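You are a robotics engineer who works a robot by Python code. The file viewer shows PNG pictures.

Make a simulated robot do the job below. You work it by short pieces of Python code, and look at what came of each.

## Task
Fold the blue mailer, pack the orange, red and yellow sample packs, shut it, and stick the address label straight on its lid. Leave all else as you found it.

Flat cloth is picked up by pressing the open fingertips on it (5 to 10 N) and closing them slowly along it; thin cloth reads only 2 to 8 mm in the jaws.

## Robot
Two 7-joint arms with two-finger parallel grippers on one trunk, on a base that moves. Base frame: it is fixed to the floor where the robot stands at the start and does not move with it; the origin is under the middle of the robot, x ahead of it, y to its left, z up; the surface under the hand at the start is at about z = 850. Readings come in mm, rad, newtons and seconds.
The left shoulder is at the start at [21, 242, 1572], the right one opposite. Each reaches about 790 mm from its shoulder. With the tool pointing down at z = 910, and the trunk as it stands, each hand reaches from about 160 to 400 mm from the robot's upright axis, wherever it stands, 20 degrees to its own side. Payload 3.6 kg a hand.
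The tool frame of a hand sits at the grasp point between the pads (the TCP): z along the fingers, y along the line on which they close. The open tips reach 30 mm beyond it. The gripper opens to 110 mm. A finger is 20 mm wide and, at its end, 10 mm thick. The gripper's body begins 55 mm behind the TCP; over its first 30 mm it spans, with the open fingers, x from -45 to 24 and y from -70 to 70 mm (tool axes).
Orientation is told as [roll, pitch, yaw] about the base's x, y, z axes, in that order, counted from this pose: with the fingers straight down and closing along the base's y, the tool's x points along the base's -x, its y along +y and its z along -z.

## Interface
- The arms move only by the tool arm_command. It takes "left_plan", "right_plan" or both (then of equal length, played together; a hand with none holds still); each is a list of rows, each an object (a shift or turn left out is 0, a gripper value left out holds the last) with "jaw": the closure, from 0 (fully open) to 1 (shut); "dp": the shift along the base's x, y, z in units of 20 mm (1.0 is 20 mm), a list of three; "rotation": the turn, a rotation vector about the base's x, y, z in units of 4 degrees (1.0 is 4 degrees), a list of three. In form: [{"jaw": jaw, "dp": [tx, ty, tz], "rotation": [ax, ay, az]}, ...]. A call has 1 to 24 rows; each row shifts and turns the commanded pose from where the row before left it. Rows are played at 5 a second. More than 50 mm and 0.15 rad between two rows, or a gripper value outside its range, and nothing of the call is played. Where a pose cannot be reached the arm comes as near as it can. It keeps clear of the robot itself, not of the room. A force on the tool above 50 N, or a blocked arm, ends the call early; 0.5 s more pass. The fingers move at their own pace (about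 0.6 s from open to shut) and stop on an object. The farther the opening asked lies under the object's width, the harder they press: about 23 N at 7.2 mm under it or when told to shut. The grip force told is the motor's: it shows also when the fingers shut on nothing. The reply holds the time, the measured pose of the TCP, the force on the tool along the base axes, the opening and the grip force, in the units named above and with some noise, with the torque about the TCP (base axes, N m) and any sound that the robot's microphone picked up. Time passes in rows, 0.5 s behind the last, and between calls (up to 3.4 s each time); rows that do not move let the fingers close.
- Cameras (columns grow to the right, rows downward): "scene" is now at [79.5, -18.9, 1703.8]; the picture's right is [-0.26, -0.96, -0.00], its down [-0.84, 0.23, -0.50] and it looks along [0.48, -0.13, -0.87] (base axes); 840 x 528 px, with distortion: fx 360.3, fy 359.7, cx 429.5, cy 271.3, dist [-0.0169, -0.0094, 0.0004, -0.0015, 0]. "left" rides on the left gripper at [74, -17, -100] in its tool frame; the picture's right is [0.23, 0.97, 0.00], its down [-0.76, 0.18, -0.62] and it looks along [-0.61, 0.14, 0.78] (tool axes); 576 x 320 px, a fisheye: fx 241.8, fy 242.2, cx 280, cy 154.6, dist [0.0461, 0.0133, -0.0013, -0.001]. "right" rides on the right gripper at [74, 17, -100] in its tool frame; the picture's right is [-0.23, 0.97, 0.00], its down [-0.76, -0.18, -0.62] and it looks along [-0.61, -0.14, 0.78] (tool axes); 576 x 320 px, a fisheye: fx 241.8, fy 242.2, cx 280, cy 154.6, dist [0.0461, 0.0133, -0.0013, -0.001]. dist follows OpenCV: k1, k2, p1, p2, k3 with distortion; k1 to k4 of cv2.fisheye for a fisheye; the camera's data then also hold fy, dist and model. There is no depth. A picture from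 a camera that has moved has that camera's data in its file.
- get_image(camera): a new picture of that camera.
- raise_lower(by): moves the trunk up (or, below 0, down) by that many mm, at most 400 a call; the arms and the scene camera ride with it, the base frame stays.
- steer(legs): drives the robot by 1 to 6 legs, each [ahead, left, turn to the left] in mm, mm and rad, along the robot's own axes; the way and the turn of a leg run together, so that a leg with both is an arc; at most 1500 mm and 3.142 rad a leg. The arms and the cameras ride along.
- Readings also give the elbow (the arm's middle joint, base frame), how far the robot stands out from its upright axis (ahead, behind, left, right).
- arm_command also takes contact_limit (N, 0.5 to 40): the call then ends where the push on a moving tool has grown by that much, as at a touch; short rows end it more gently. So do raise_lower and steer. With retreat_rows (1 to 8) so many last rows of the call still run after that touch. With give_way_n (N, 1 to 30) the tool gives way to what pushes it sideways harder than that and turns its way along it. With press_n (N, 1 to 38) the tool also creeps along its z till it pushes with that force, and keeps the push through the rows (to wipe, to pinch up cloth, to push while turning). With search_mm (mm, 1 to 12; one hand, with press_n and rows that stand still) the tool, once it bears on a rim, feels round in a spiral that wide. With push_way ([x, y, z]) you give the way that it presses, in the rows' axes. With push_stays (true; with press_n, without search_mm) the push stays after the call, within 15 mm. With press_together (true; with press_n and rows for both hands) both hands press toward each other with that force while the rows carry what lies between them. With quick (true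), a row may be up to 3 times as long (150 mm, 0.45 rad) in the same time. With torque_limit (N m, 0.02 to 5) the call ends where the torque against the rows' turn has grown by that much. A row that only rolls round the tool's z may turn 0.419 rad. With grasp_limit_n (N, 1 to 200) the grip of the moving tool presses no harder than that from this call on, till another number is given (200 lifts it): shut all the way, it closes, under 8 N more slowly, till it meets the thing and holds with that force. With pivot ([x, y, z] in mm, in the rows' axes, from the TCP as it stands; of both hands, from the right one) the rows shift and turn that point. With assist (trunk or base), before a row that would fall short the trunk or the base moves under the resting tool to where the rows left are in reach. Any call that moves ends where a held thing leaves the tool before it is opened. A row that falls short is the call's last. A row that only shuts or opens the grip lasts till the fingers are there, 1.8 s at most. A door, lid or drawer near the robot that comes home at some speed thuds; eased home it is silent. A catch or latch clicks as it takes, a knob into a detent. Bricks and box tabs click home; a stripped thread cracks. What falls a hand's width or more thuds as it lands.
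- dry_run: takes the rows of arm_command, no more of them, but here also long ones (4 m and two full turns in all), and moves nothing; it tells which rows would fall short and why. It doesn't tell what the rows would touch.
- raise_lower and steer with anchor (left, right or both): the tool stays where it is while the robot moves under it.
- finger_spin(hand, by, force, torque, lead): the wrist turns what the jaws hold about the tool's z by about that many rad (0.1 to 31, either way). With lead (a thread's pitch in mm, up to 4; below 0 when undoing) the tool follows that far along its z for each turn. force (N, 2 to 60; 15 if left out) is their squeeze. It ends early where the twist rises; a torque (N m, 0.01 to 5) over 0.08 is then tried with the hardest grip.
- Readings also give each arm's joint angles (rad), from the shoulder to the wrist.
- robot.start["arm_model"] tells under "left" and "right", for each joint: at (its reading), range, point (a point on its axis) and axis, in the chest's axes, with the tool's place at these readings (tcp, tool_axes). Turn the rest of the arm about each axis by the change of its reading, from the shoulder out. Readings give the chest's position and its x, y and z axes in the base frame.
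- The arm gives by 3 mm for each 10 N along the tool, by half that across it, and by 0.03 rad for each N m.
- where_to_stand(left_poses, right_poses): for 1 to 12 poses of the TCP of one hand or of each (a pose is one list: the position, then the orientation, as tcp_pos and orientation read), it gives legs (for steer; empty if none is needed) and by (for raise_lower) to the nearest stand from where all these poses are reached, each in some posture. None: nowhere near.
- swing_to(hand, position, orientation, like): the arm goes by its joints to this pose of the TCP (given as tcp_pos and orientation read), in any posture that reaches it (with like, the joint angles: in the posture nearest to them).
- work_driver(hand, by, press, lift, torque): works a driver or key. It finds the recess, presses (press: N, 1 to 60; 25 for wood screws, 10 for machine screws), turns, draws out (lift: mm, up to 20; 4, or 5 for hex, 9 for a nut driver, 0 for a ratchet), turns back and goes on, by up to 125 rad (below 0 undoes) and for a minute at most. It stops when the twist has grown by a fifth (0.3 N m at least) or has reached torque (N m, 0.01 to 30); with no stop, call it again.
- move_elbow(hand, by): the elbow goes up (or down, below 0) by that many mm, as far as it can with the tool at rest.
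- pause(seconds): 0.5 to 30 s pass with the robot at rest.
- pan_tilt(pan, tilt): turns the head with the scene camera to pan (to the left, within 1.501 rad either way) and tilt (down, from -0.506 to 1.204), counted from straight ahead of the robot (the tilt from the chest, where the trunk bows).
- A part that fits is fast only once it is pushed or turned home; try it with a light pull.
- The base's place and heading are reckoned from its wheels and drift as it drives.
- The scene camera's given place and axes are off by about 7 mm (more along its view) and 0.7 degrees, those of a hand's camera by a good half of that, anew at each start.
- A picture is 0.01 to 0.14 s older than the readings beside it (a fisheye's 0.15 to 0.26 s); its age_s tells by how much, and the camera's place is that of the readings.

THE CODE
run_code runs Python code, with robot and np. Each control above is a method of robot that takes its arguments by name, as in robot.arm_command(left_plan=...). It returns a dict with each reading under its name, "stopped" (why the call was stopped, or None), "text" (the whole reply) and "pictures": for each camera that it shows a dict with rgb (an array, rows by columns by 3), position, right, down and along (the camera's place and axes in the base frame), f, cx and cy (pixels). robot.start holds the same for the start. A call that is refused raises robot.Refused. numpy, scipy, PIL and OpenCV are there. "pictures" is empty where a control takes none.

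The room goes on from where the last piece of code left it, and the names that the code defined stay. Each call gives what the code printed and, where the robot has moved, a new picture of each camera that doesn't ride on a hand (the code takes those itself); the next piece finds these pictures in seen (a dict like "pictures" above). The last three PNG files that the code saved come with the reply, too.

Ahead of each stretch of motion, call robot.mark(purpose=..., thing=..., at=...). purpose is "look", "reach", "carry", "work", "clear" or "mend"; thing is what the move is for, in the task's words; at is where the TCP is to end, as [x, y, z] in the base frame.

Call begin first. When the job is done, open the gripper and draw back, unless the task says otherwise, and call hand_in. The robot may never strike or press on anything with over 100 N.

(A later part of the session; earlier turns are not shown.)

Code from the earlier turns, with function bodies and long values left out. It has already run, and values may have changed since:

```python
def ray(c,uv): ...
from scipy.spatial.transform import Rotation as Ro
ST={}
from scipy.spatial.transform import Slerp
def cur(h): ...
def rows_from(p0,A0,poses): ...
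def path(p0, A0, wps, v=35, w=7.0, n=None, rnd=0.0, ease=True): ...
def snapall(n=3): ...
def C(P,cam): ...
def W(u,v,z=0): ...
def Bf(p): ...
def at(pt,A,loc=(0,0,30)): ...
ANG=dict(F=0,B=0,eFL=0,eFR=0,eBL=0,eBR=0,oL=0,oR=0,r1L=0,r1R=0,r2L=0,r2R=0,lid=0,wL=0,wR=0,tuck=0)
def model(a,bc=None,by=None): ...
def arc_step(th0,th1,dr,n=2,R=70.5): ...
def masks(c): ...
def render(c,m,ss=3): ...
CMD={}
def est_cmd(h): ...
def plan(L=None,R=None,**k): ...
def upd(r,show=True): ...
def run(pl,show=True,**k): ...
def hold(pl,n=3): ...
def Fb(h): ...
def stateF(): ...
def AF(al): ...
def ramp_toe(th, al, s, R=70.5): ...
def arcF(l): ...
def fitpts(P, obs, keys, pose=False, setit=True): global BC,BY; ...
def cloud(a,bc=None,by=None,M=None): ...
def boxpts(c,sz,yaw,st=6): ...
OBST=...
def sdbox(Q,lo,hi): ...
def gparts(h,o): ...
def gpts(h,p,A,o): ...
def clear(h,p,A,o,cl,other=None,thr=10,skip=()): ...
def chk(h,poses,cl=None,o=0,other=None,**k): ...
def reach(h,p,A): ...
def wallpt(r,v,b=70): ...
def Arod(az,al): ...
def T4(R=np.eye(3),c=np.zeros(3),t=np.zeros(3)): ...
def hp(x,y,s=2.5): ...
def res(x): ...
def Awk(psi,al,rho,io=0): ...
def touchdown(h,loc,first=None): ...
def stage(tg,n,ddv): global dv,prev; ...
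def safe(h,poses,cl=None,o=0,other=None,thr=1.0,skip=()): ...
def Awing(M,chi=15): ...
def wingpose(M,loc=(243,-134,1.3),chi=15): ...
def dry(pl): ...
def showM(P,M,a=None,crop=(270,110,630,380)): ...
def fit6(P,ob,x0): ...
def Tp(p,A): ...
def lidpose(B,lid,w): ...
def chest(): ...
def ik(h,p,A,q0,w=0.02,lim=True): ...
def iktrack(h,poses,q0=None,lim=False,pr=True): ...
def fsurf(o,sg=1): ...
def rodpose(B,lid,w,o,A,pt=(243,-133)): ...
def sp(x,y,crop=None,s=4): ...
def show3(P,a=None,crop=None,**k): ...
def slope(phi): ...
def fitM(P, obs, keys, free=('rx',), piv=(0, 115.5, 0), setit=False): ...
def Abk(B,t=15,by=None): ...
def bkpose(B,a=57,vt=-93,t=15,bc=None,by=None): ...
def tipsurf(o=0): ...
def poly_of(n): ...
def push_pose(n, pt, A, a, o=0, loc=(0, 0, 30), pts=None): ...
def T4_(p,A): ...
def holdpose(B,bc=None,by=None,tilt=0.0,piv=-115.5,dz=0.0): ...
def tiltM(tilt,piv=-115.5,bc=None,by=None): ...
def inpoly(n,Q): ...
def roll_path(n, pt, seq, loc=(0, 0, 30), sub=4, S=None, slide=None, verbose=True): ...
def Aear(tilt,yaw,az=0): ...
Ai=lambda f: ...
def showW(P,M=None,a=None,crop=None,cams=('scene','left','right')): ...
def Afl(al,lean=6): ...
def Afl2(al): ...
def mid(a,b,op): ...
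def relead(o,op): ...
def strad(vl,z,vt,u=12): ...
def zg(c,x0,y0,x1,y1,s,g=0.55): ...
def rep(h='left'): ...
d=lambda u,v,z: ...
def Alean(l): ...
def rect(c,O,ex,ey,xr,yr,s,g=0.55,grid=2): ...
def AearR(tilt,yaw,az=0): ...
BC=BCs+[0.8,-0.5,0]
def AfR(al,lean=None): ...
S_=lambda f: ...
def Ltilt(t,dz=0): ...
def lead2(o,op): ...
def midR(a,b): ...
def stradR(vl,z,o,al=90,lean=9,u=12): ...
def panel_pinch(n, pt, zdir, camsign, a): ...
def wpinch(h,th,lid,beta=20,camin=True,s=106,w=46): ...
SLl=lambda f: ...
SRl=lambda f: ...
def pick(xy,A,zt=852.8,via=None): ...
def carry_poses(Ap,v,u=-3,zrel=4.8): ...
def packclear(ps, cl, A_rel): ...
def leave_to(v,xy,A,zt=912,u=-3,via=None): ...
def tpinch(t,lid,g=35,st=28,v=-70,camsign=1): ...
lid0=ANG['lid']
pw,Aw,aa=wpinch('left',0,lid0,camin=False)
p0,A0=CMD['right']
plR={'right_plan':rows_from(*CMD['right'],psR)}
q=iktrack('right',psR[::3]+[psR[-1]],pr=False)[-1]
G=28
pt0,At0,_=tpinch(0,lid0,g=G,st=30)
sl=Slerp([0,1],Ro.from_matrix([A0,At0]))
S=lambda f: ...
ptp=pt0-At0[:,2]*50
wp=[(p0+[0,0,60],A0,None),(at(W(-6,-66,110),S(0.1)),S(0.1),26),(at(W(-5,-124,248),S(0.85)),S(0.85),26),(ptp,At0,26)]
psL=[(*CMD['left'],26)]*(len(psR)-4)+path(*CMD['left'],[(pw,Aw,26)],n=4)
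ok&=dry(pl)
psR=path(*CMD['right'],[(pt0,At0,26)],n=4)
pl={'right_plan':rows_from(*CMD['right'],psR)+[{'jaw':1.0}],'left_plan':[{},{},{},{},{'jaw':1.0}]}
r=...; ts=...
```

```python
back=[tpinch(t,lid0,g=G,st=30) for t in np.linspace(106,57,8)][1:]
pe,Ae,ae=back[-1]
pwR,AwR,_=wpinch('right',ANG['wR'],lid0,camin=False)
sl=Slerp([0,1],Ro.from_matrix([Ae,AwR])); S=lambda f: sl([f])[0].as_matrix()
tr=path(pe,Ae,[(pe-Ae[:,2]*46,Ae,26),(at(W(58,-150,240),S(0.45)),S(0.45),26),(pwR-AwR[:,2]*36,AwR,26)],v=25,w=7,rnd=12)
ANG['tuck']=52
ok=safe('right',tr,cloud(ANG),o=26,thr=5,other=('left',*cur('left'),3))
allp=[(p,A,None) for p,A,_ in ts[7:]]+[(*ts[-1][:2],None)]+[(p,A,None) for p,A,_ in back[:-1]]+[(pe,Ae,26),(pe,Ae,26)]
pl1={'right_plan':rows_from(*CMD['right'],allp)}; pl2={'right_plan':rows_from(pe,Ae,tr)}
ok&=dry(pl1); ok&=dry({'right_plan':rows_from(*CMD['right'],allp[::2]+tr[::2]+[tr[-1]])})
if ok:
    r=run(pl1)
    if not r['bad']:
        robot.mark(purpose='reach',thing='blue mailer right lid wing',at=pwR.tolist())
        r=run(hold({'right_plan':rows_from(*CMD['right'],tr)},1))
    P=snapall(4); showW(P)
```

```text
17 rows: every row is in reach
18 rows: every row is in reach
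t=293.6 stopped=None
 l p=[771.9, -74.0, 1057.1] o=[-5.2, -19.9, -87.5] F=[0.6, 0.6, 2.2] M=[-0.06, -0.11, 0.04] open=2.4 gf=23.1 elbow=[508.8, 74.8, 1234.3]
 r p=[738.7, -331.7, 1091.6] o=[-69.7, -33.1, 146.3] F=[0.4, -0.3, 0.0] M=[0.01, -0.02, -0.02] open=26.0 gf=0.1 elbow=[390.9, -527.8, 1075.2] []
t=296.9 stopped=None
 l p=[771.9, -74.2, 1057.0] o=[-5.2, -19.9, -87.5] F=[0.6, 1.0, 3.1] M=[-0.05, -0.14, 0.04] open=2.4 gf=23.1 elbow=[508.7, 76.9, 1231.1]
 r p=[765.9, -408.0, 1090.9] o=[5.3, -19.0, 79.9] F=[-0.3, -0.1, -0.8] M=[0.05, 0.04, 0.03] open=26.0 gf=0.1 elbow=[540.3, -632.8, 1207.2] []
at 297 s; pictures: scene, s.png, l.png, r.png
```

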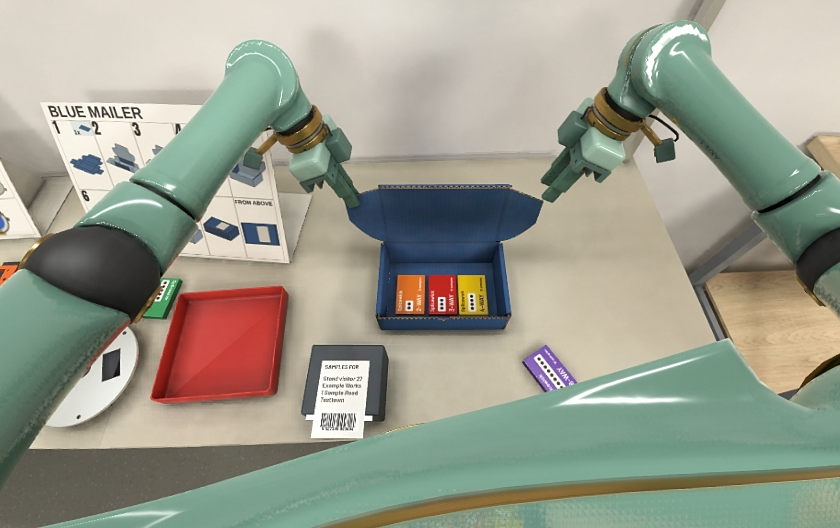

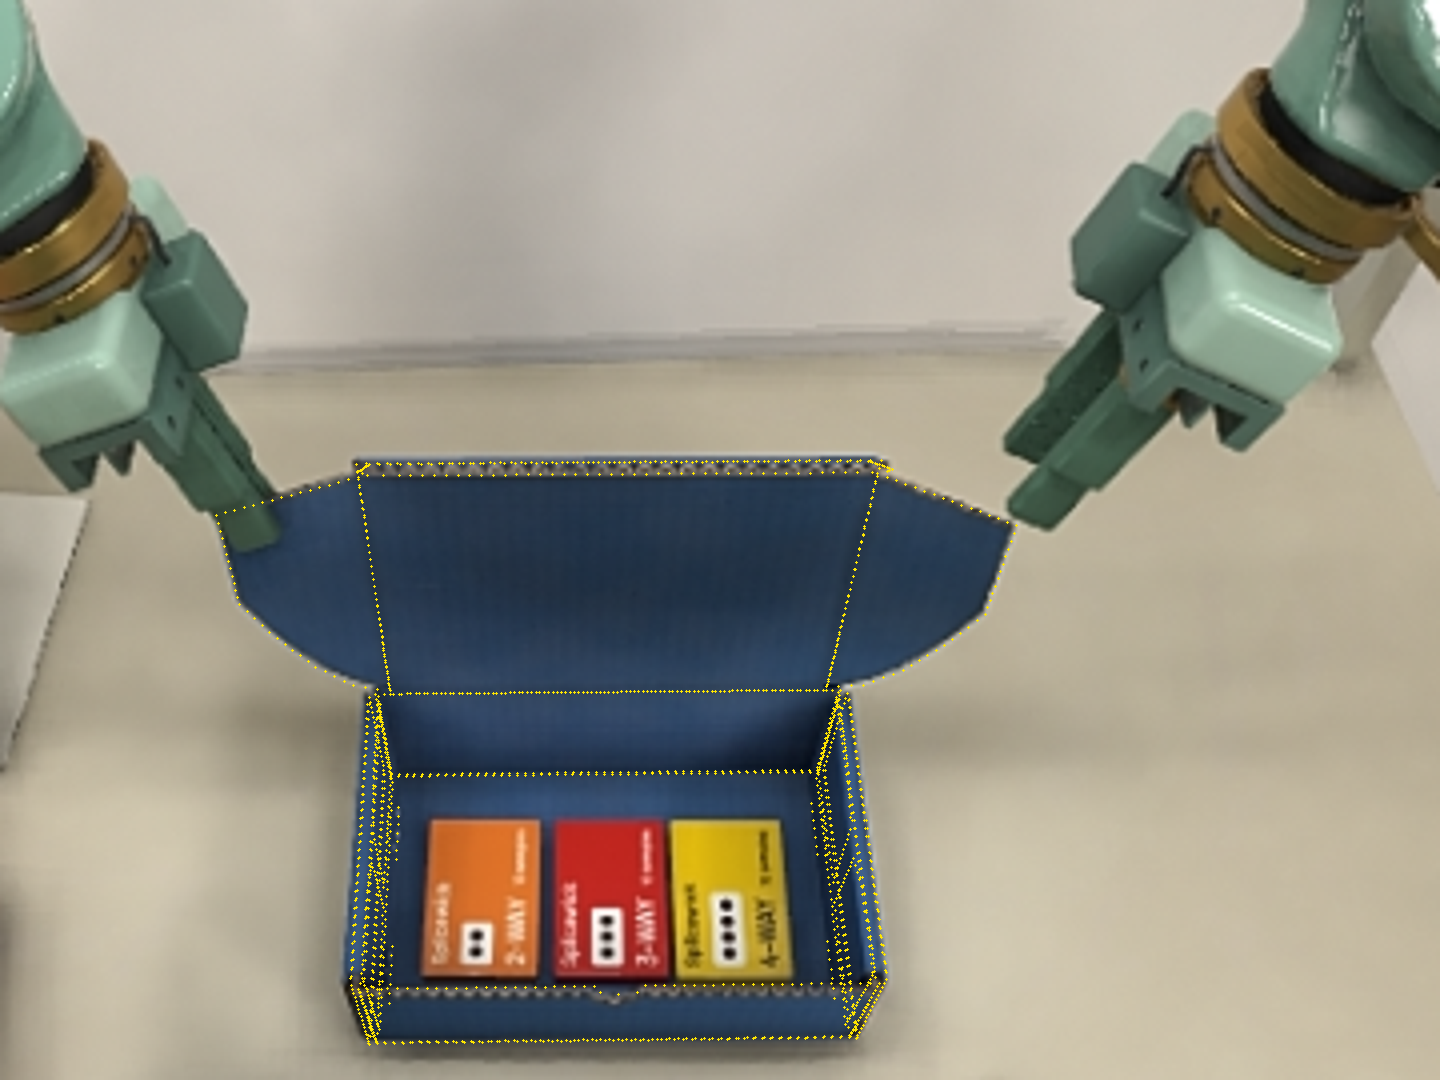

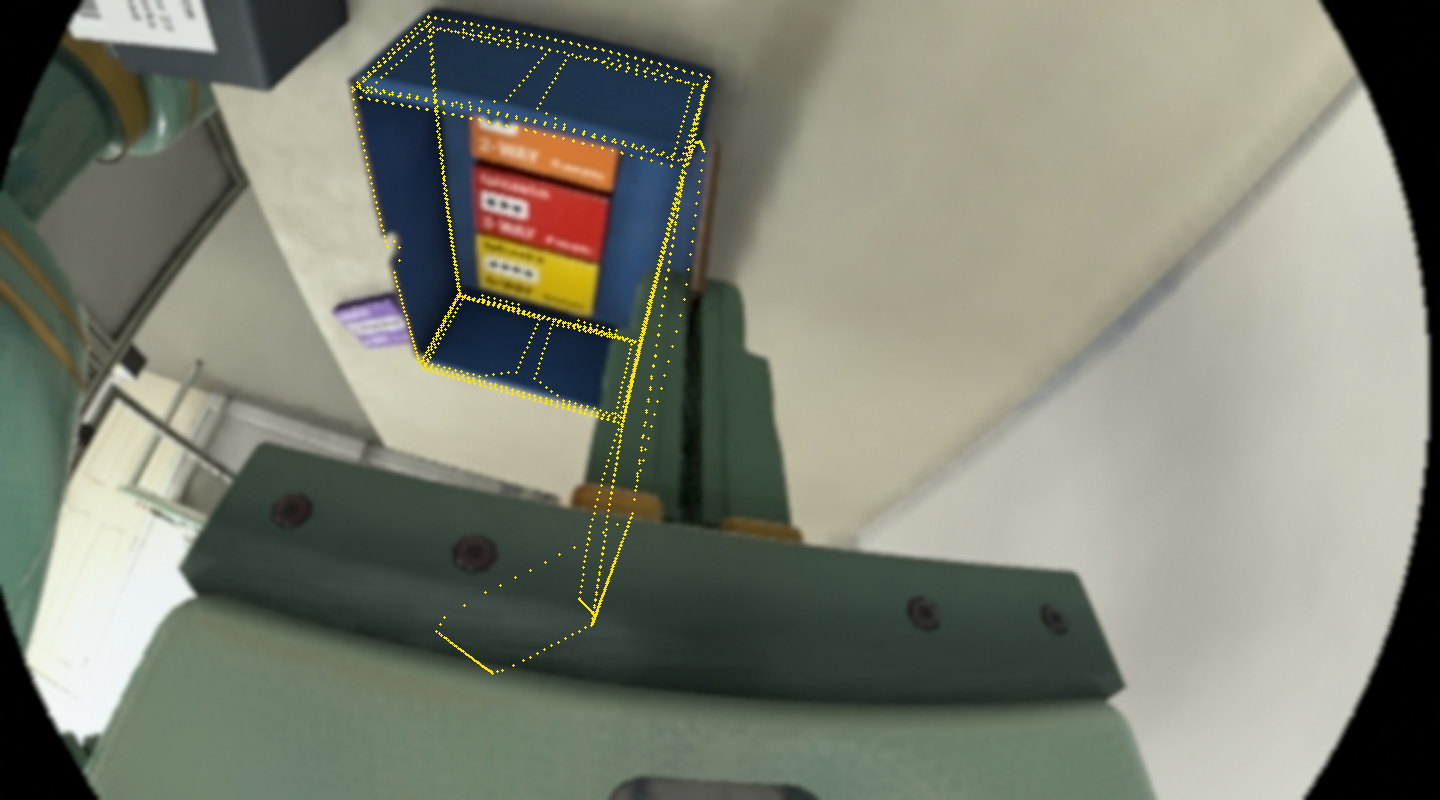

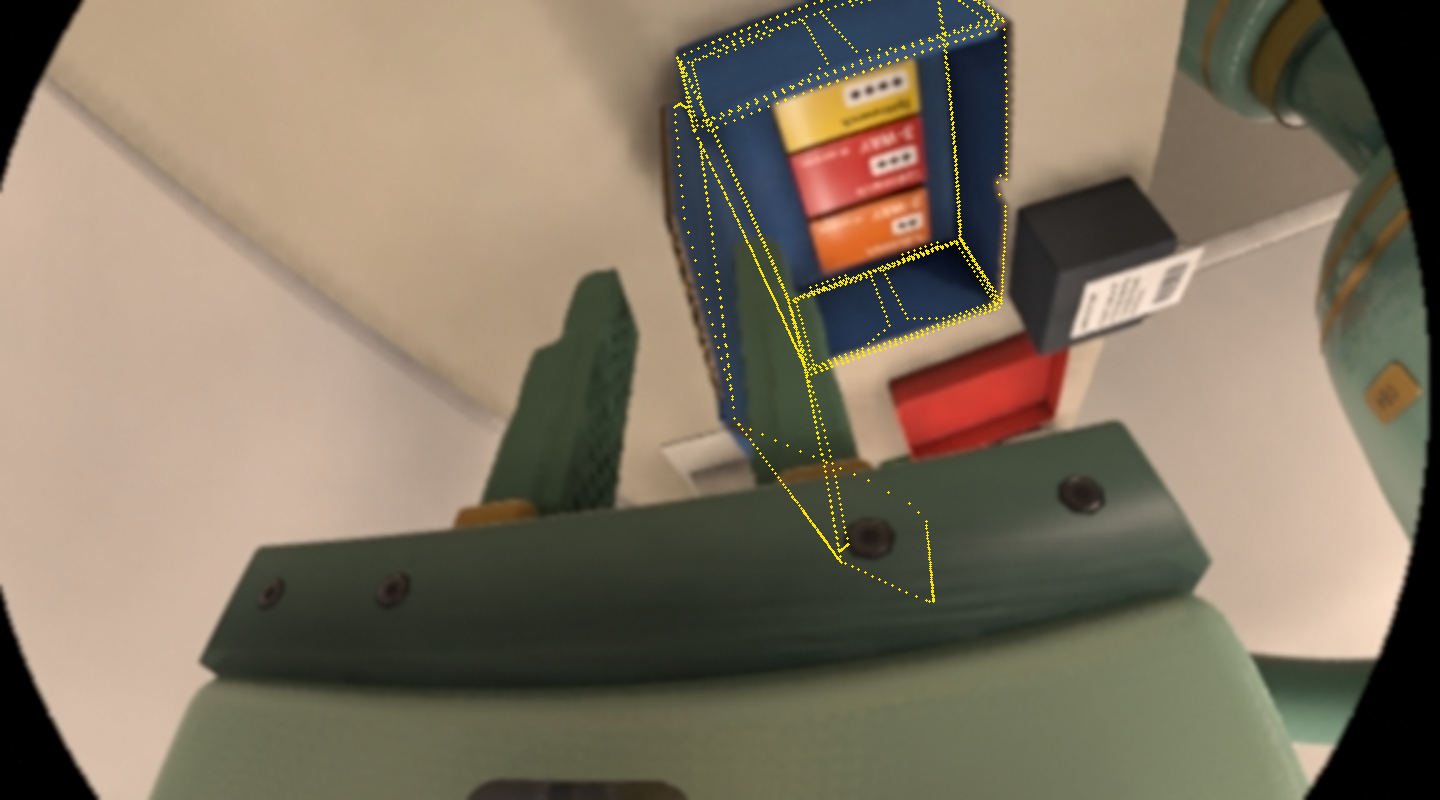

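```python
ANG['tuck']=51
obs=[('scene',sp(1013,524),'wR',(262,-166)),('scene',sp(986,610),'wR',(208,-166)),('scene',sp(238,602),'wL',(208,166)),('scene',sp(615,1000),'F',(-134,0)),
('scene',sp(351,985),'F',(-144.5,112)),('scene',sp(877,984),'F',(-144.5,-112)),('scene',sp(354,461),'lid',(289,105)),
('left',hp(354,82),'F',(-144.5,112)),('left',hp(421,365),'F',(-144.5,-112)),('left',hp(436,12),'base',(-74,115.5)),('left',hp(713,73),'base',(74,115.5)),('left',hp(398,245),'F',(-134,0)),
('left',hp(716,150),'wL',(208,166),(262,166)),('left',hp(702,270),'wL',(208,166),(262,166)),
('right',hp(679,54),'base',(74,-115.5)),('right',hp(1010,24),'F',(-144.5,-112)),('right',hp(1003,300),'F',(-144.5,112)),('right',hp(666,110),'wR',(208,-166)),('right',hp(671,230),'wR',(262,-166)),('right',hp(721,405),'wR',(282,-105))]
fitpts(P,obs,['F','lid','wR','wL'],pose=True)
model(ANG); pLm,ALm=cur('left'); GLw=np.linalg.inv(model.TM['wL'])@T4_(pLm,ALm); print('L tip on wing',(GLw@[0,0,30,1]).round(1)); print(GLw[:3,:3].round(2))
```

```text
fit [ 683.2 -234.1  850.3] 0.13 {'F': 86.8, 'lid': -3.1, 'wR': 7.9, 'wL': 1.8} [ 0.1 -1.4 -0.9 -0.2 -0.  -0.4 -0.3 -0.9  0.5  1.1 -0.4  0.7  0.2 -1.6
 -1.   2.  -1.1 -0.8 -1.5  0.4  0.1  1.1 -0.1 -0.3 -0.9  0.6 -0.6  1.8
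 -1.1  0.4 -0.8  2.2  0.3  1.1  0.1 -1.7  0.7 -0.5]
L tip on wing [251.2 149.5   2.7   1. ]
[[-0.34  0.02 -0.94]
 [ 0.94 -0.02 -0.34]
 [-0.03 -1.   -0.01]]
at 297 s; pictures: none, as the robot has not moved
```

```python
lid0=ANG['lid']
def wp2(h,th,lid): 
    p,A,aa=wpinch(h,th,lid,camin=False,s=106.5,w=45); aa['tuck']=51; return p,A,aa
seqW=[(th,lid0+4*max(0,(th-50)/48)) for th in np.linspace(0,98,14)[1:]]+[(98,l) for l in np.linspace(1,52,9)[1:]]
PL=[wp2('left',th,l) for th,l in seqW]; PR=[wp2('right',7.9+(98-7.9)*th/98,l) for th,l in seqW]
for (th,l),a_,b_ in zip(seqW,PL,PR):
    cl=cloud(a_[2])
    print(round(th),round(l),[x for x in clear('left',a_[0],a_[1],3,cl,other=('right',b_[0],b_[1],3),thr=18) if '/wL' not in x],[x for x in clear('right',b_[0],b_[1],3,cloud(b_[2]),thr=18) if '/wR' not in x],round(reach('left',*a_[:2])),round(reach('right',*b_[:2])))
pR0,AR0,_=wp2('right',7.9,lid0)
pl={'left_plan':[{}]+rows_from(*CMD['left'],[(p,A,None) for p,A,_ in PL]),'right_plan':rows_from(*CMD['right'],[(pR0,AR0,None)]+[(p,A,None) for p,A,_ in PR])}
dry(pl)
```

```text
8 -3 [] [] 561 428
15 -3 [] [] 546 414
23 -3 [] [] 532 401
30 -3 [] [] 518 389
38 -3 [] [] 506 379
45 -3 [] [] 496 369
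53 -3 [] [] 486 361
60 -2 [] ['sidebox/tuck 17'] 477 352
68 -2 ['body/tuck 17', 'sidebox/tuck 16'] ['body/tuck 16', 'sidebox/tuck 15'] 471 346
75 -1 ['body/tuck 13', 'sidebox/tuck 14'] ['body/tuck 13', 'sidebox/tuck 13'] 467 342
83 0 ['t-/tuck 17', 'body/tuck 11', 'sidebox/tuck 11'] ['t+/tuck 16', 'body/tuck 10', 'sidebox/tuck 10'] 465 341
90 0 ['t-/tuck 14', 'body/tuck 9', 'sidebox/tuck 10'] ['t+/tuck 13', 'body/tuck 9', 'sidebox/tuck 9'] 467 341
98 1 ['t+/tuck 16', 't-/tuck 10', 'body/tuck 6', 'sidebox/tuck 9'] ['t+/tuck 10', 't-/tuck 16', 'body/tuck 6', 'sidebox/tuck 9'] 470 345
98 7 ['t+/tuck 16', 't-/tuck 10', 'body/tuck 6', 'sidebox/tuck 9'] ['t+/tuck 10', 't-/tuck 16', 'body/tuck 6', 'sidebox/tuck 9'] 444 321
98 14 ['t+/tuck 16', 't-/tuck 10', 'body/tuck 6', 'sidebox/tuck 9'] ['t+/tuck 10', 't-/tuck 16', 'body/tuck 6', 'sidebox/tuck 9'] 423 305
98 20 ['t+/tuck 16', 't-/tuck 10', 'body/tuck 6', 'sidebox/tuck 9'] ['t+/tuck 10', 't-/tuck 16', 'body/tuck 6', 'sidebox/tuck 9'] 407 296
98 26 ['t+/tuck 16', 't-/tuck 10', 'body/tuck 6', 'sidebox/tuck 9'] ['t+/tuck 10', 't-/tuck 16', 'body/tuck 6', 'sidebox/tuck 9'] 398 295
98 33 ['t+/tuck 16', 't-/tuck 10', 'body/tuck 6', 'sidebox/tuck 9'] ['t+/tuck 10', 't-/tuck 16', 'body/tuck 6', 'sidebox/tuck 9'] 396 303
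98 39 ['t+/tuck 16', 't-/tuck 10', 'body/tuck 6', 'sidebox/tuck 9'] ['t+/tuck 10', 't-/tuck 16', 'body/tuck 6', 'sidebox/tuck 9'] 401 318
98 46 ['t+/tuck 16', 't-/tuck 10', 'body/tuck 6', 'sidebox/tuck 9'] ['t+/tuck 10', 't-/tuck 16', 'body/tuck 6', 'sidebox/tuck 9'] 413 340
98 52 ['cam/disp 8', 't+/tuck 16', 't-/tuck 10', 'body/tuck 6', 'sidebox/tuck 9'] ['t+/tuck 10', 't-/tuck 16', 'body/tuck 6', 'sidebox/tuck 9'] 432 367
22 rows: every row is in reach
at 297 s; pictures: scene
```

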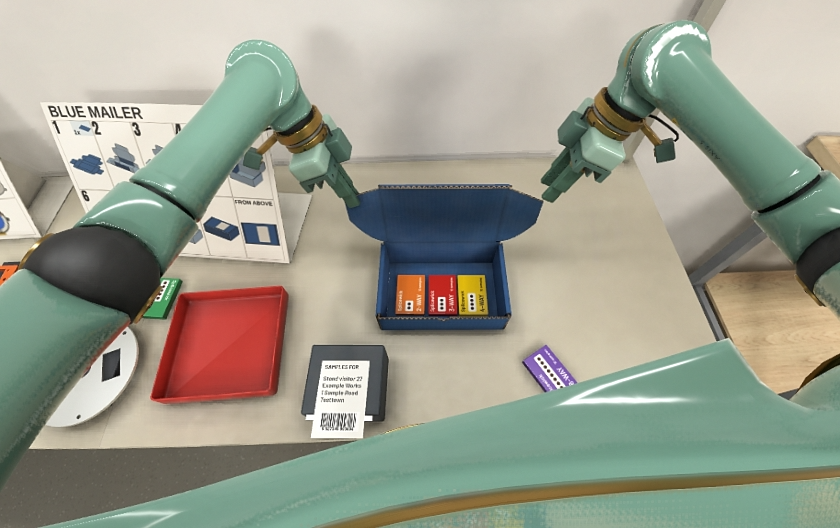

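```python
psR=path(*CMD['right'],[(pR0,AR0,26)],n=3)
r=run(hold({'right_plan':rows_from(*CMD['right'],psR)+[{'jaw':1.0}]},1)); print(ST['right_opening'])
if not r['bad'] and 1.5<ST['right_opening']<4:
    robot.mark(purpose='work',thing='blue mailer lid wings (fold in)',at=PR[12][0].tolist())
    pl={'left_plan':rows_from(*CMD['left'],[(p,A,None) for p,A,_ in PL[:13]]),'right_plan':rows_from(*CMD['right'],[(p,A,None) for p,A,_ in PR[:13]])}
    r=run(hold(pl,1))
    P=snapall(4); showW(P,a=PL[12][2])
```

```text
t=298.6 stopped=None
 l p=[771.8, -74.2, 1056.9] o=[-5.3, -19.9, -87.3] F=[1.18, -0.03, 1.9] M=[-0.03, -0.02, 0.02] open=2.4 gf=22.8 elbow=[511.7, 76.0, 1232.5]
 r p=[768.7, -393.7, 1057.8] o=[6.1, -18.9, 80.3] F=[0.21, 0.44, 0.66] M=[-0.02, -0.09, 0.06] open=2.2 gf=23.6 elbow=[542.7, -616.1, 1189.0] []
2.2
t=301.6 stopped=None
 l p=[712.2, -138.2, 1059.4] o=[0.3, -18.1, 8.1] F=[-1.4, -1.4, 1.7] M=[0.02, 0.04, -0.18] open=2.0 gf=23.0 elbow=[472.2, 69.8, 1176.6]
 r p=[711.6, -330.6, 1059.8] o=[-0.2, -18.3, -7.9] F=[0.0, 3.3, -1.3] M=[0.01, 0.04, 0.23] open=2.2 gf=23.4 elbow=[539.9, -579.3, 1159.6] []
at 302 s; pictures: scene, s.png, l.png, r.png
```

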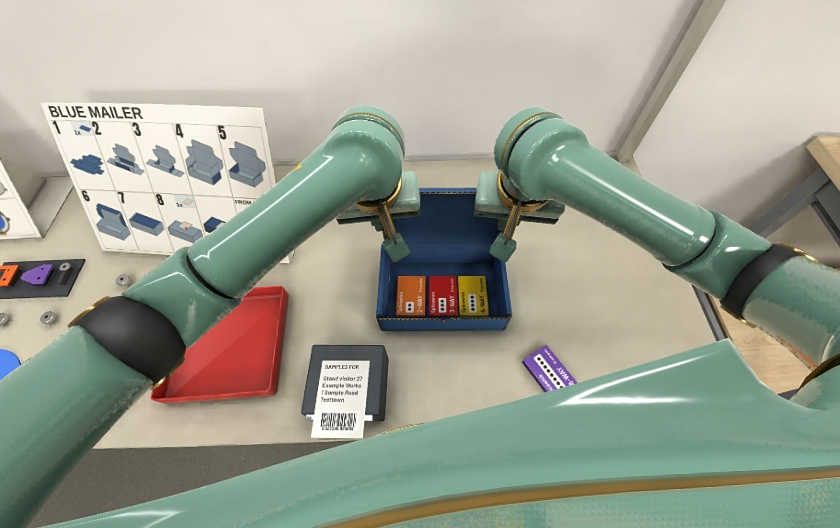

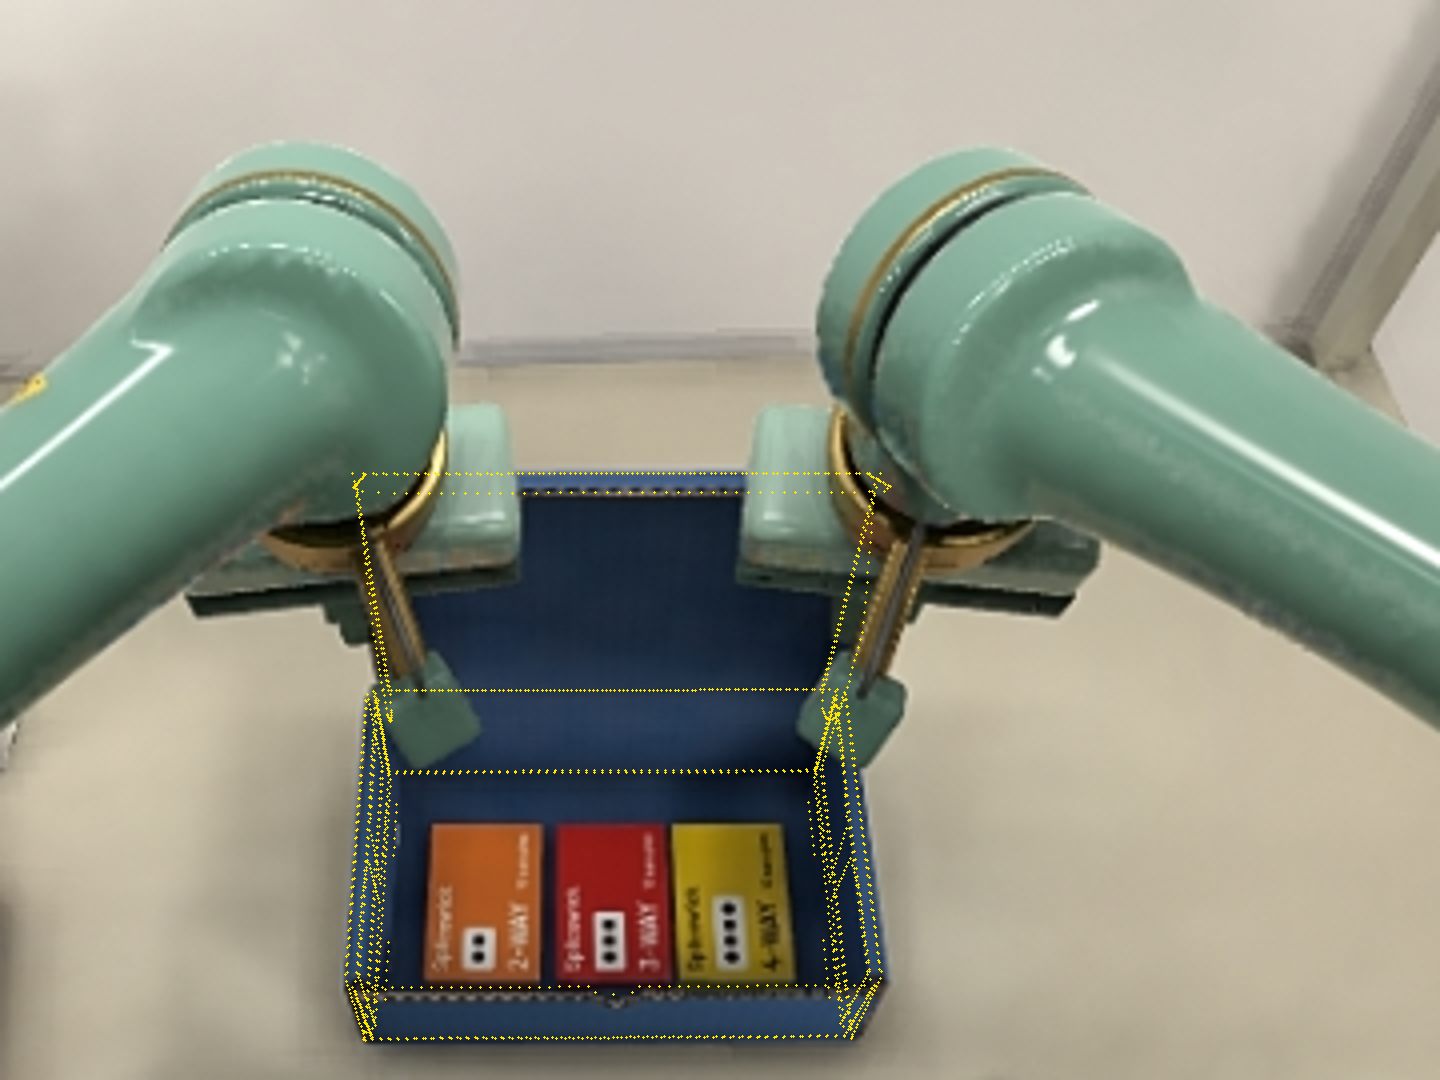

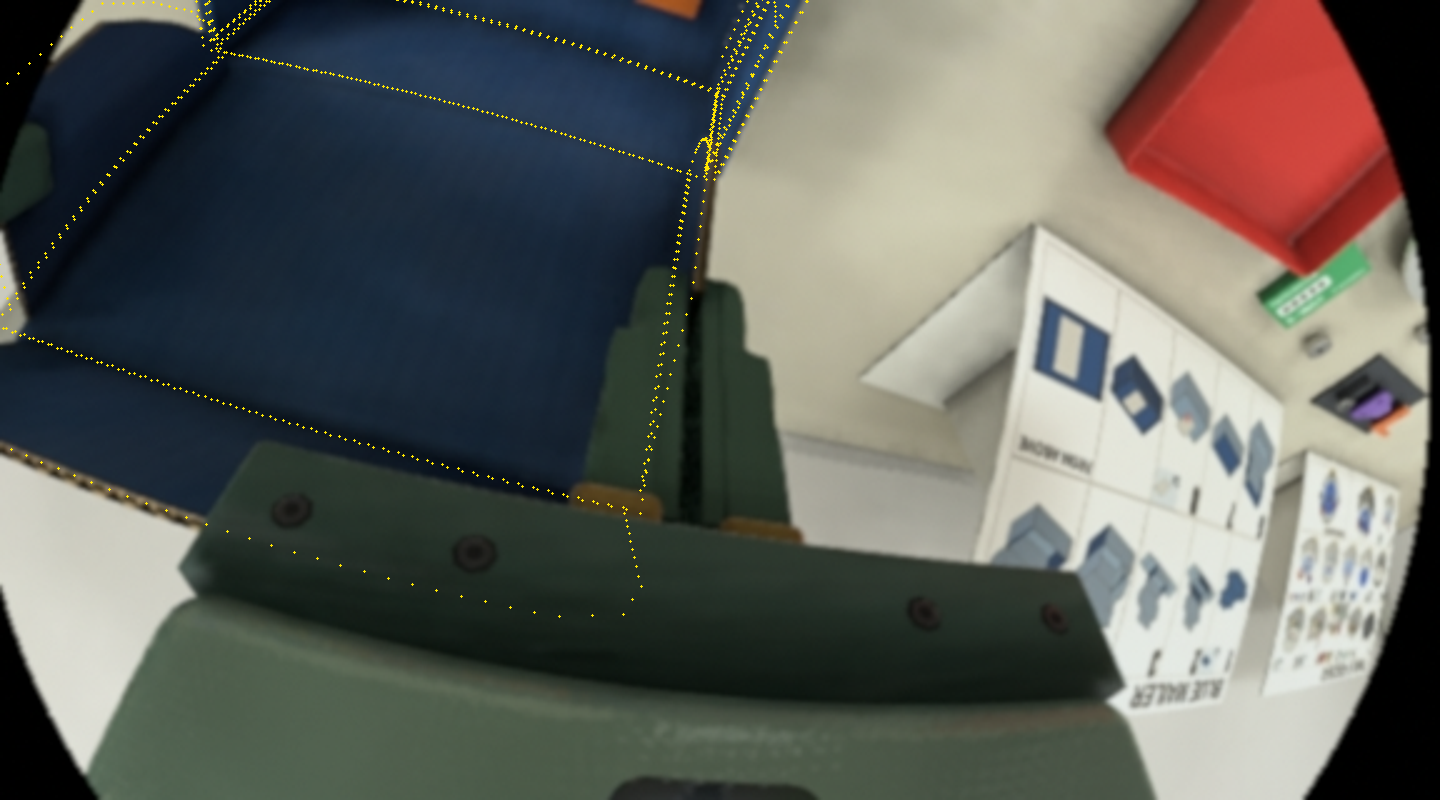

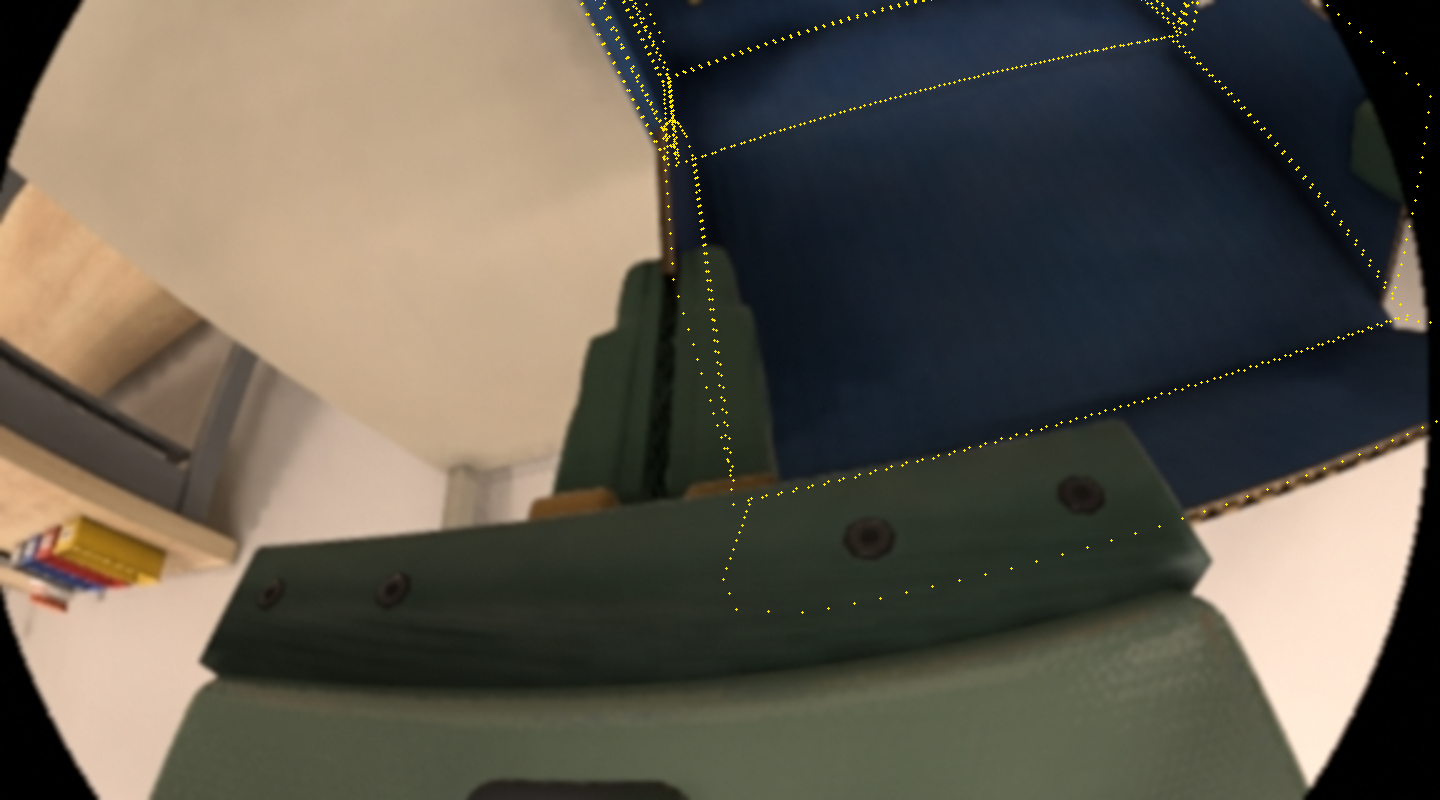

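```python
ls=np.linspace(1,47,9)[1:]
PL2=[wp2('left',98,l) for l in ls]; PR2=[wp2('right',98,l) for l in ls]
robot.mark(purpose='work',thing='blue mailer lid (lower, wings inside the side walls)',at=PR2[-1][0].tolist())
pl={'left_plan':rows_from(*CMD['left'],[(p,A,None) for p,A,_ in PL2]),'right_plan':rows_from(*CMD['right'],[(p,A,None) for p,A,_ in PR2])}
if dry(pl):
    r=run(hold(pl,1)); ANG.update(PL2[-1][2])
    P=snapall(4); showW(P)
```

```text
8 rows: every row is in reach
t=303.8 stopped=None
 l p=[627.4, -137.2, 983.2] o=[-12.1, -63.5, 16.5] F=[0.1, -2.3, 1.9] M=[0.1, -0.1, -0.13] open=1.9 gf=22.6 elbow=[375.8, 128.5, 1115.6]
 r p=[628.4, -332.0, 983.0] o=[12.3, -63.8, -16.5] F=[0.5, 2.4, 1.7] M=[-0.11, -0.12, 0.18] open=2.1 gf=22.9 elbow=[454.4, -605.1, 1125.0] []
at 304 s; pictures: scene, s.png, l.png, r.png
```

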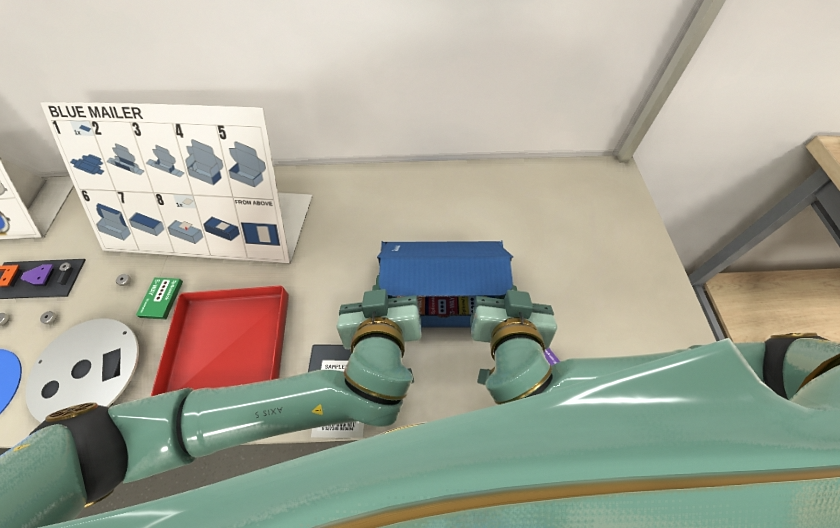

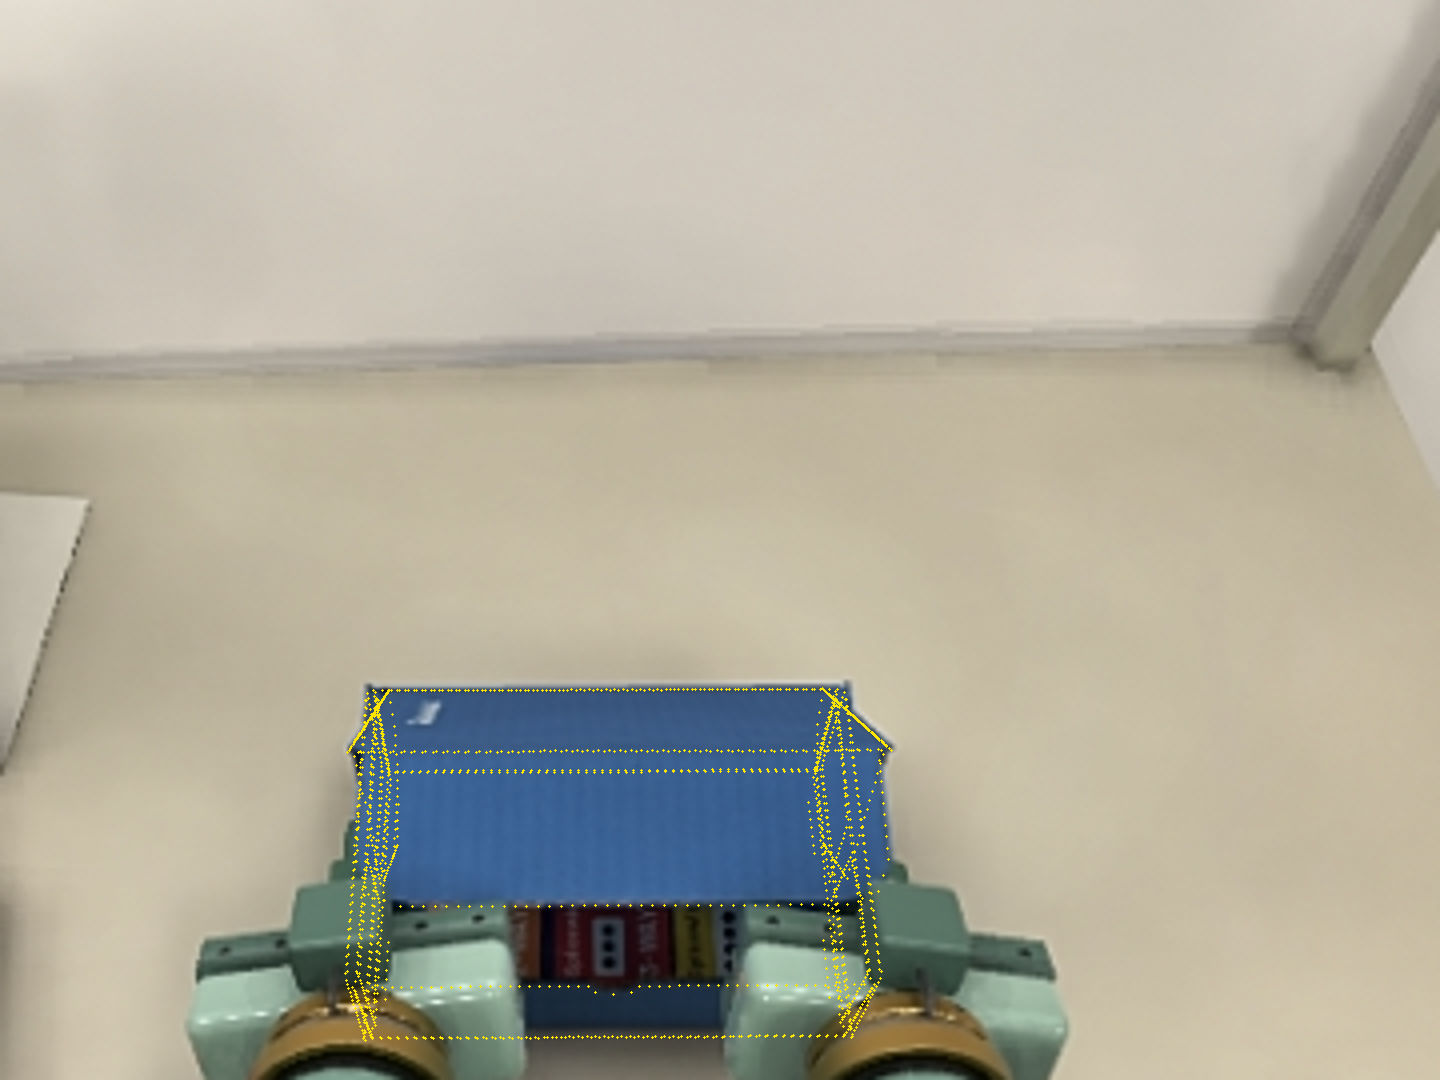

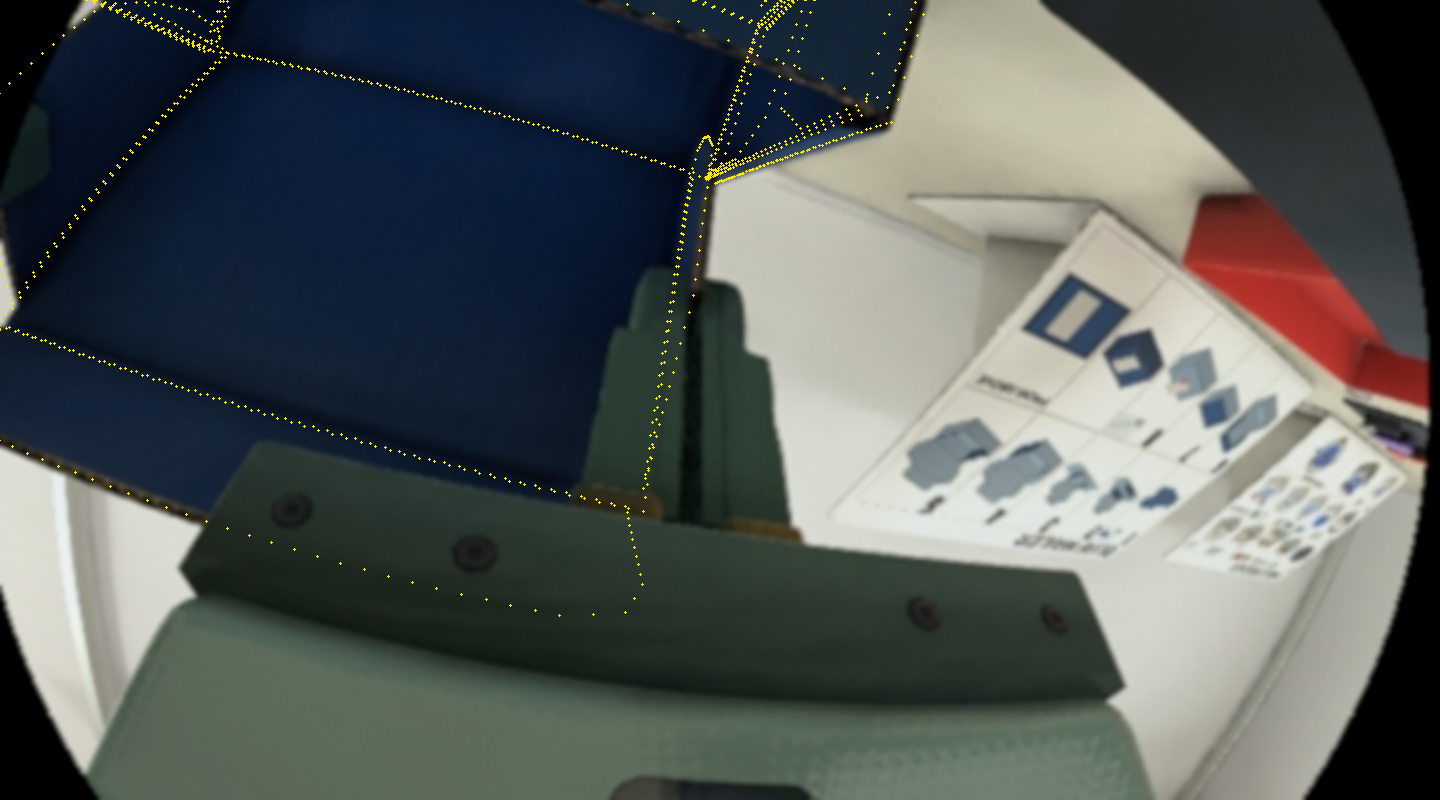

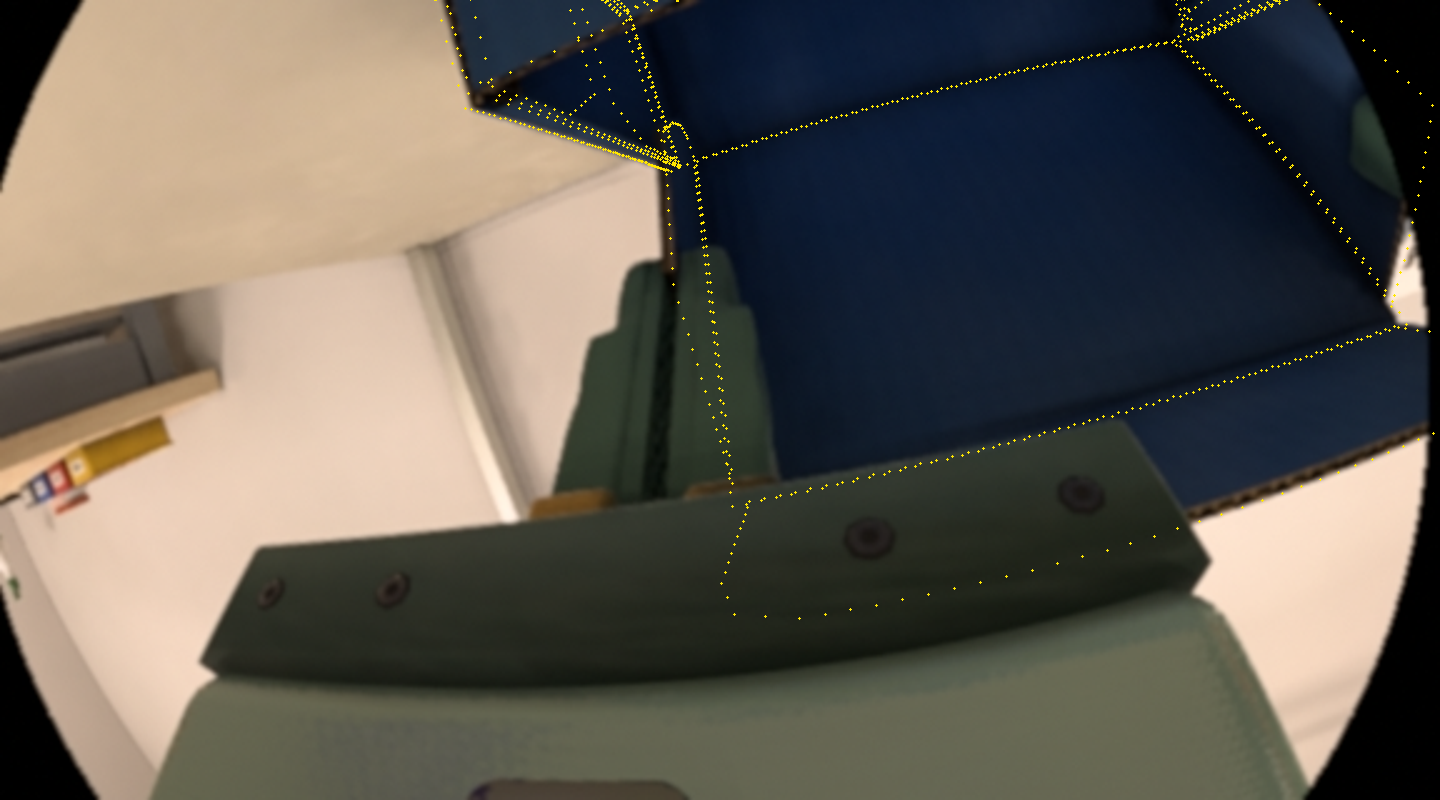

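```python
model(ANG); M=model.TM['wR']; c=C(P,'left')
pts=[]
for px in[(200,33),(170,24),(130,21),(95,28),(70,45),(48,68),(28,100)]:
    d_=ray(c,[hp(*px)])[0]; n=M[:3,2]; o=(M@[0,0,2.7,1])[:3]; t=(o-c['position'])@n/(d_@n); q=(np.linalg.inv(M)@np.r_[c['position']+t*d_,1])[:2]
    pts.append(q); print((q-[144.5,-105]).round(1),'z',Bf(c['position']+t*d_).round(1))
for h in('left','right'):
    for l in(47,49,51,53): 
        p,A,aa=wp2(h,98,l); print(h,l,[x for x in clear(h,p,A,26,cloud(aa),thr=25) if '/w' not in x and 'tuck' not in x])
print(OBST['disp'].min(0),OBST['disp'].max(0),OBST['label'].min(0),OBST['label'].max(0))
```

```text
[ 17.8 -21.7] z [  49.9 -101.2   70.3]
[ 34.4 -35.8] z [ 28.4 -99.2  72.5]
[ 53.8 -48.8] z [  5.7 -97.4  77.5]
[ 69.2 -55.7] z [-10.  -96.4  83.8]
[ 80.2 -56.9] z [-18.5 -96.3  90.9]
[ 90.2 -55.8] z [-24.6 -96.4  98.9]
[100.3 -52.1] z [-29.  -97.  108.6]
left 47 ['cam/disp 17']
left 49 ['cam/disp 12']
left 51 ['cam/disp 9']
left 53 ['cam/disp 7', 'camarm/disp 19', 'f+/oL 22', 'f+/rL 21', 'f+/iL 23']
right 47 []
right 49 []
right 51 []
right 53 ['f-/oR 22', 'f-/rR 21', 'f-/iR 23']
[ 447. -136.  850.] [553. -21. 931.] [ 414.5 -116.   930.5] [527.5 -40.  931.5]
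at 304 s; pictures: none, as the robot has not moved
```

```python
BCa=BC.copy(); PL3=[];PR3=[]; ok=True
for f,l in[(0.25,48),(0.6,50.5),(0.9,53.5),(1,56)]:
    BC=BCa+[0,-18*f,0]; PL3.append(wp2('left',98,l)); PR3.append(wp2('right',98,l))
    for h,(p,A,aa) in(('left',PL3[-1]),('right',PR3[-1])):
        c_=[x for x in clear(h,p,A,26,cloud(aa),thr=22) if '/w' not in x and 'tuck' not in x]; print(h,l,c_)
        ok&=all(int(x.split()[-1])>=12 for x in c_)
pl={'left_plan':rows_from(*CMD['left'],[(p,A,None) for p,A,_ in PL3]),'right_plan':rows_from(*CMD['right'],[(p,A,None) for p,A,_ in PR3])}
if dry(pl) and ok:
    r=run(hold(pl,1)); ANG.update(PL3[-1][2])
    P=snapall(4); showW(P,crop=(290,150,650,420))
else: BC=BCa
```

```text
left 48 ['cam/disp 18']
right 48 []
left 50.5 ['cam/disp 20']
right 50.5 []
left 53.5 ['f+/oL 21', 'f+/rL 20', 'f+/iL 22']
right 53.5 ['f-/oR 21', 'f-/rR 20', 'f-/iR 22']
left 56 ['body/disp 15', 'f+/eFL 20', 'f+/oL 16', 'f+/rL 15', 'f+/iL 17']
right 56 ['f-/eFR 20', 'f-/oR 16', 'f-/rR 15', 'f-/iR 17']
4 rows: every row is in reach
t=304.9 stopped=None
 l p=[620.4, -154.5, 961.4] o=[-20.5, -72.1, 24.3] F=[0.8, -2.6, 2.5] M=[0.17, -0.12, -0.15] open=1.9 gf=23.4 elbow=[370.7, 103.1, 1101.6]
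 r p=[620.6, -349.8, 958.4] o=[20.9, -71.8, -24.2] F=[-1.2, 3.1, -0.9] M=[-0.18, 0.04, 0.14] open=2.1 gf=23.3 elbow=[444.0, -610.6, 1123.2] []
at 305 s; pictures: scene, s.png, l.png, r.png
```

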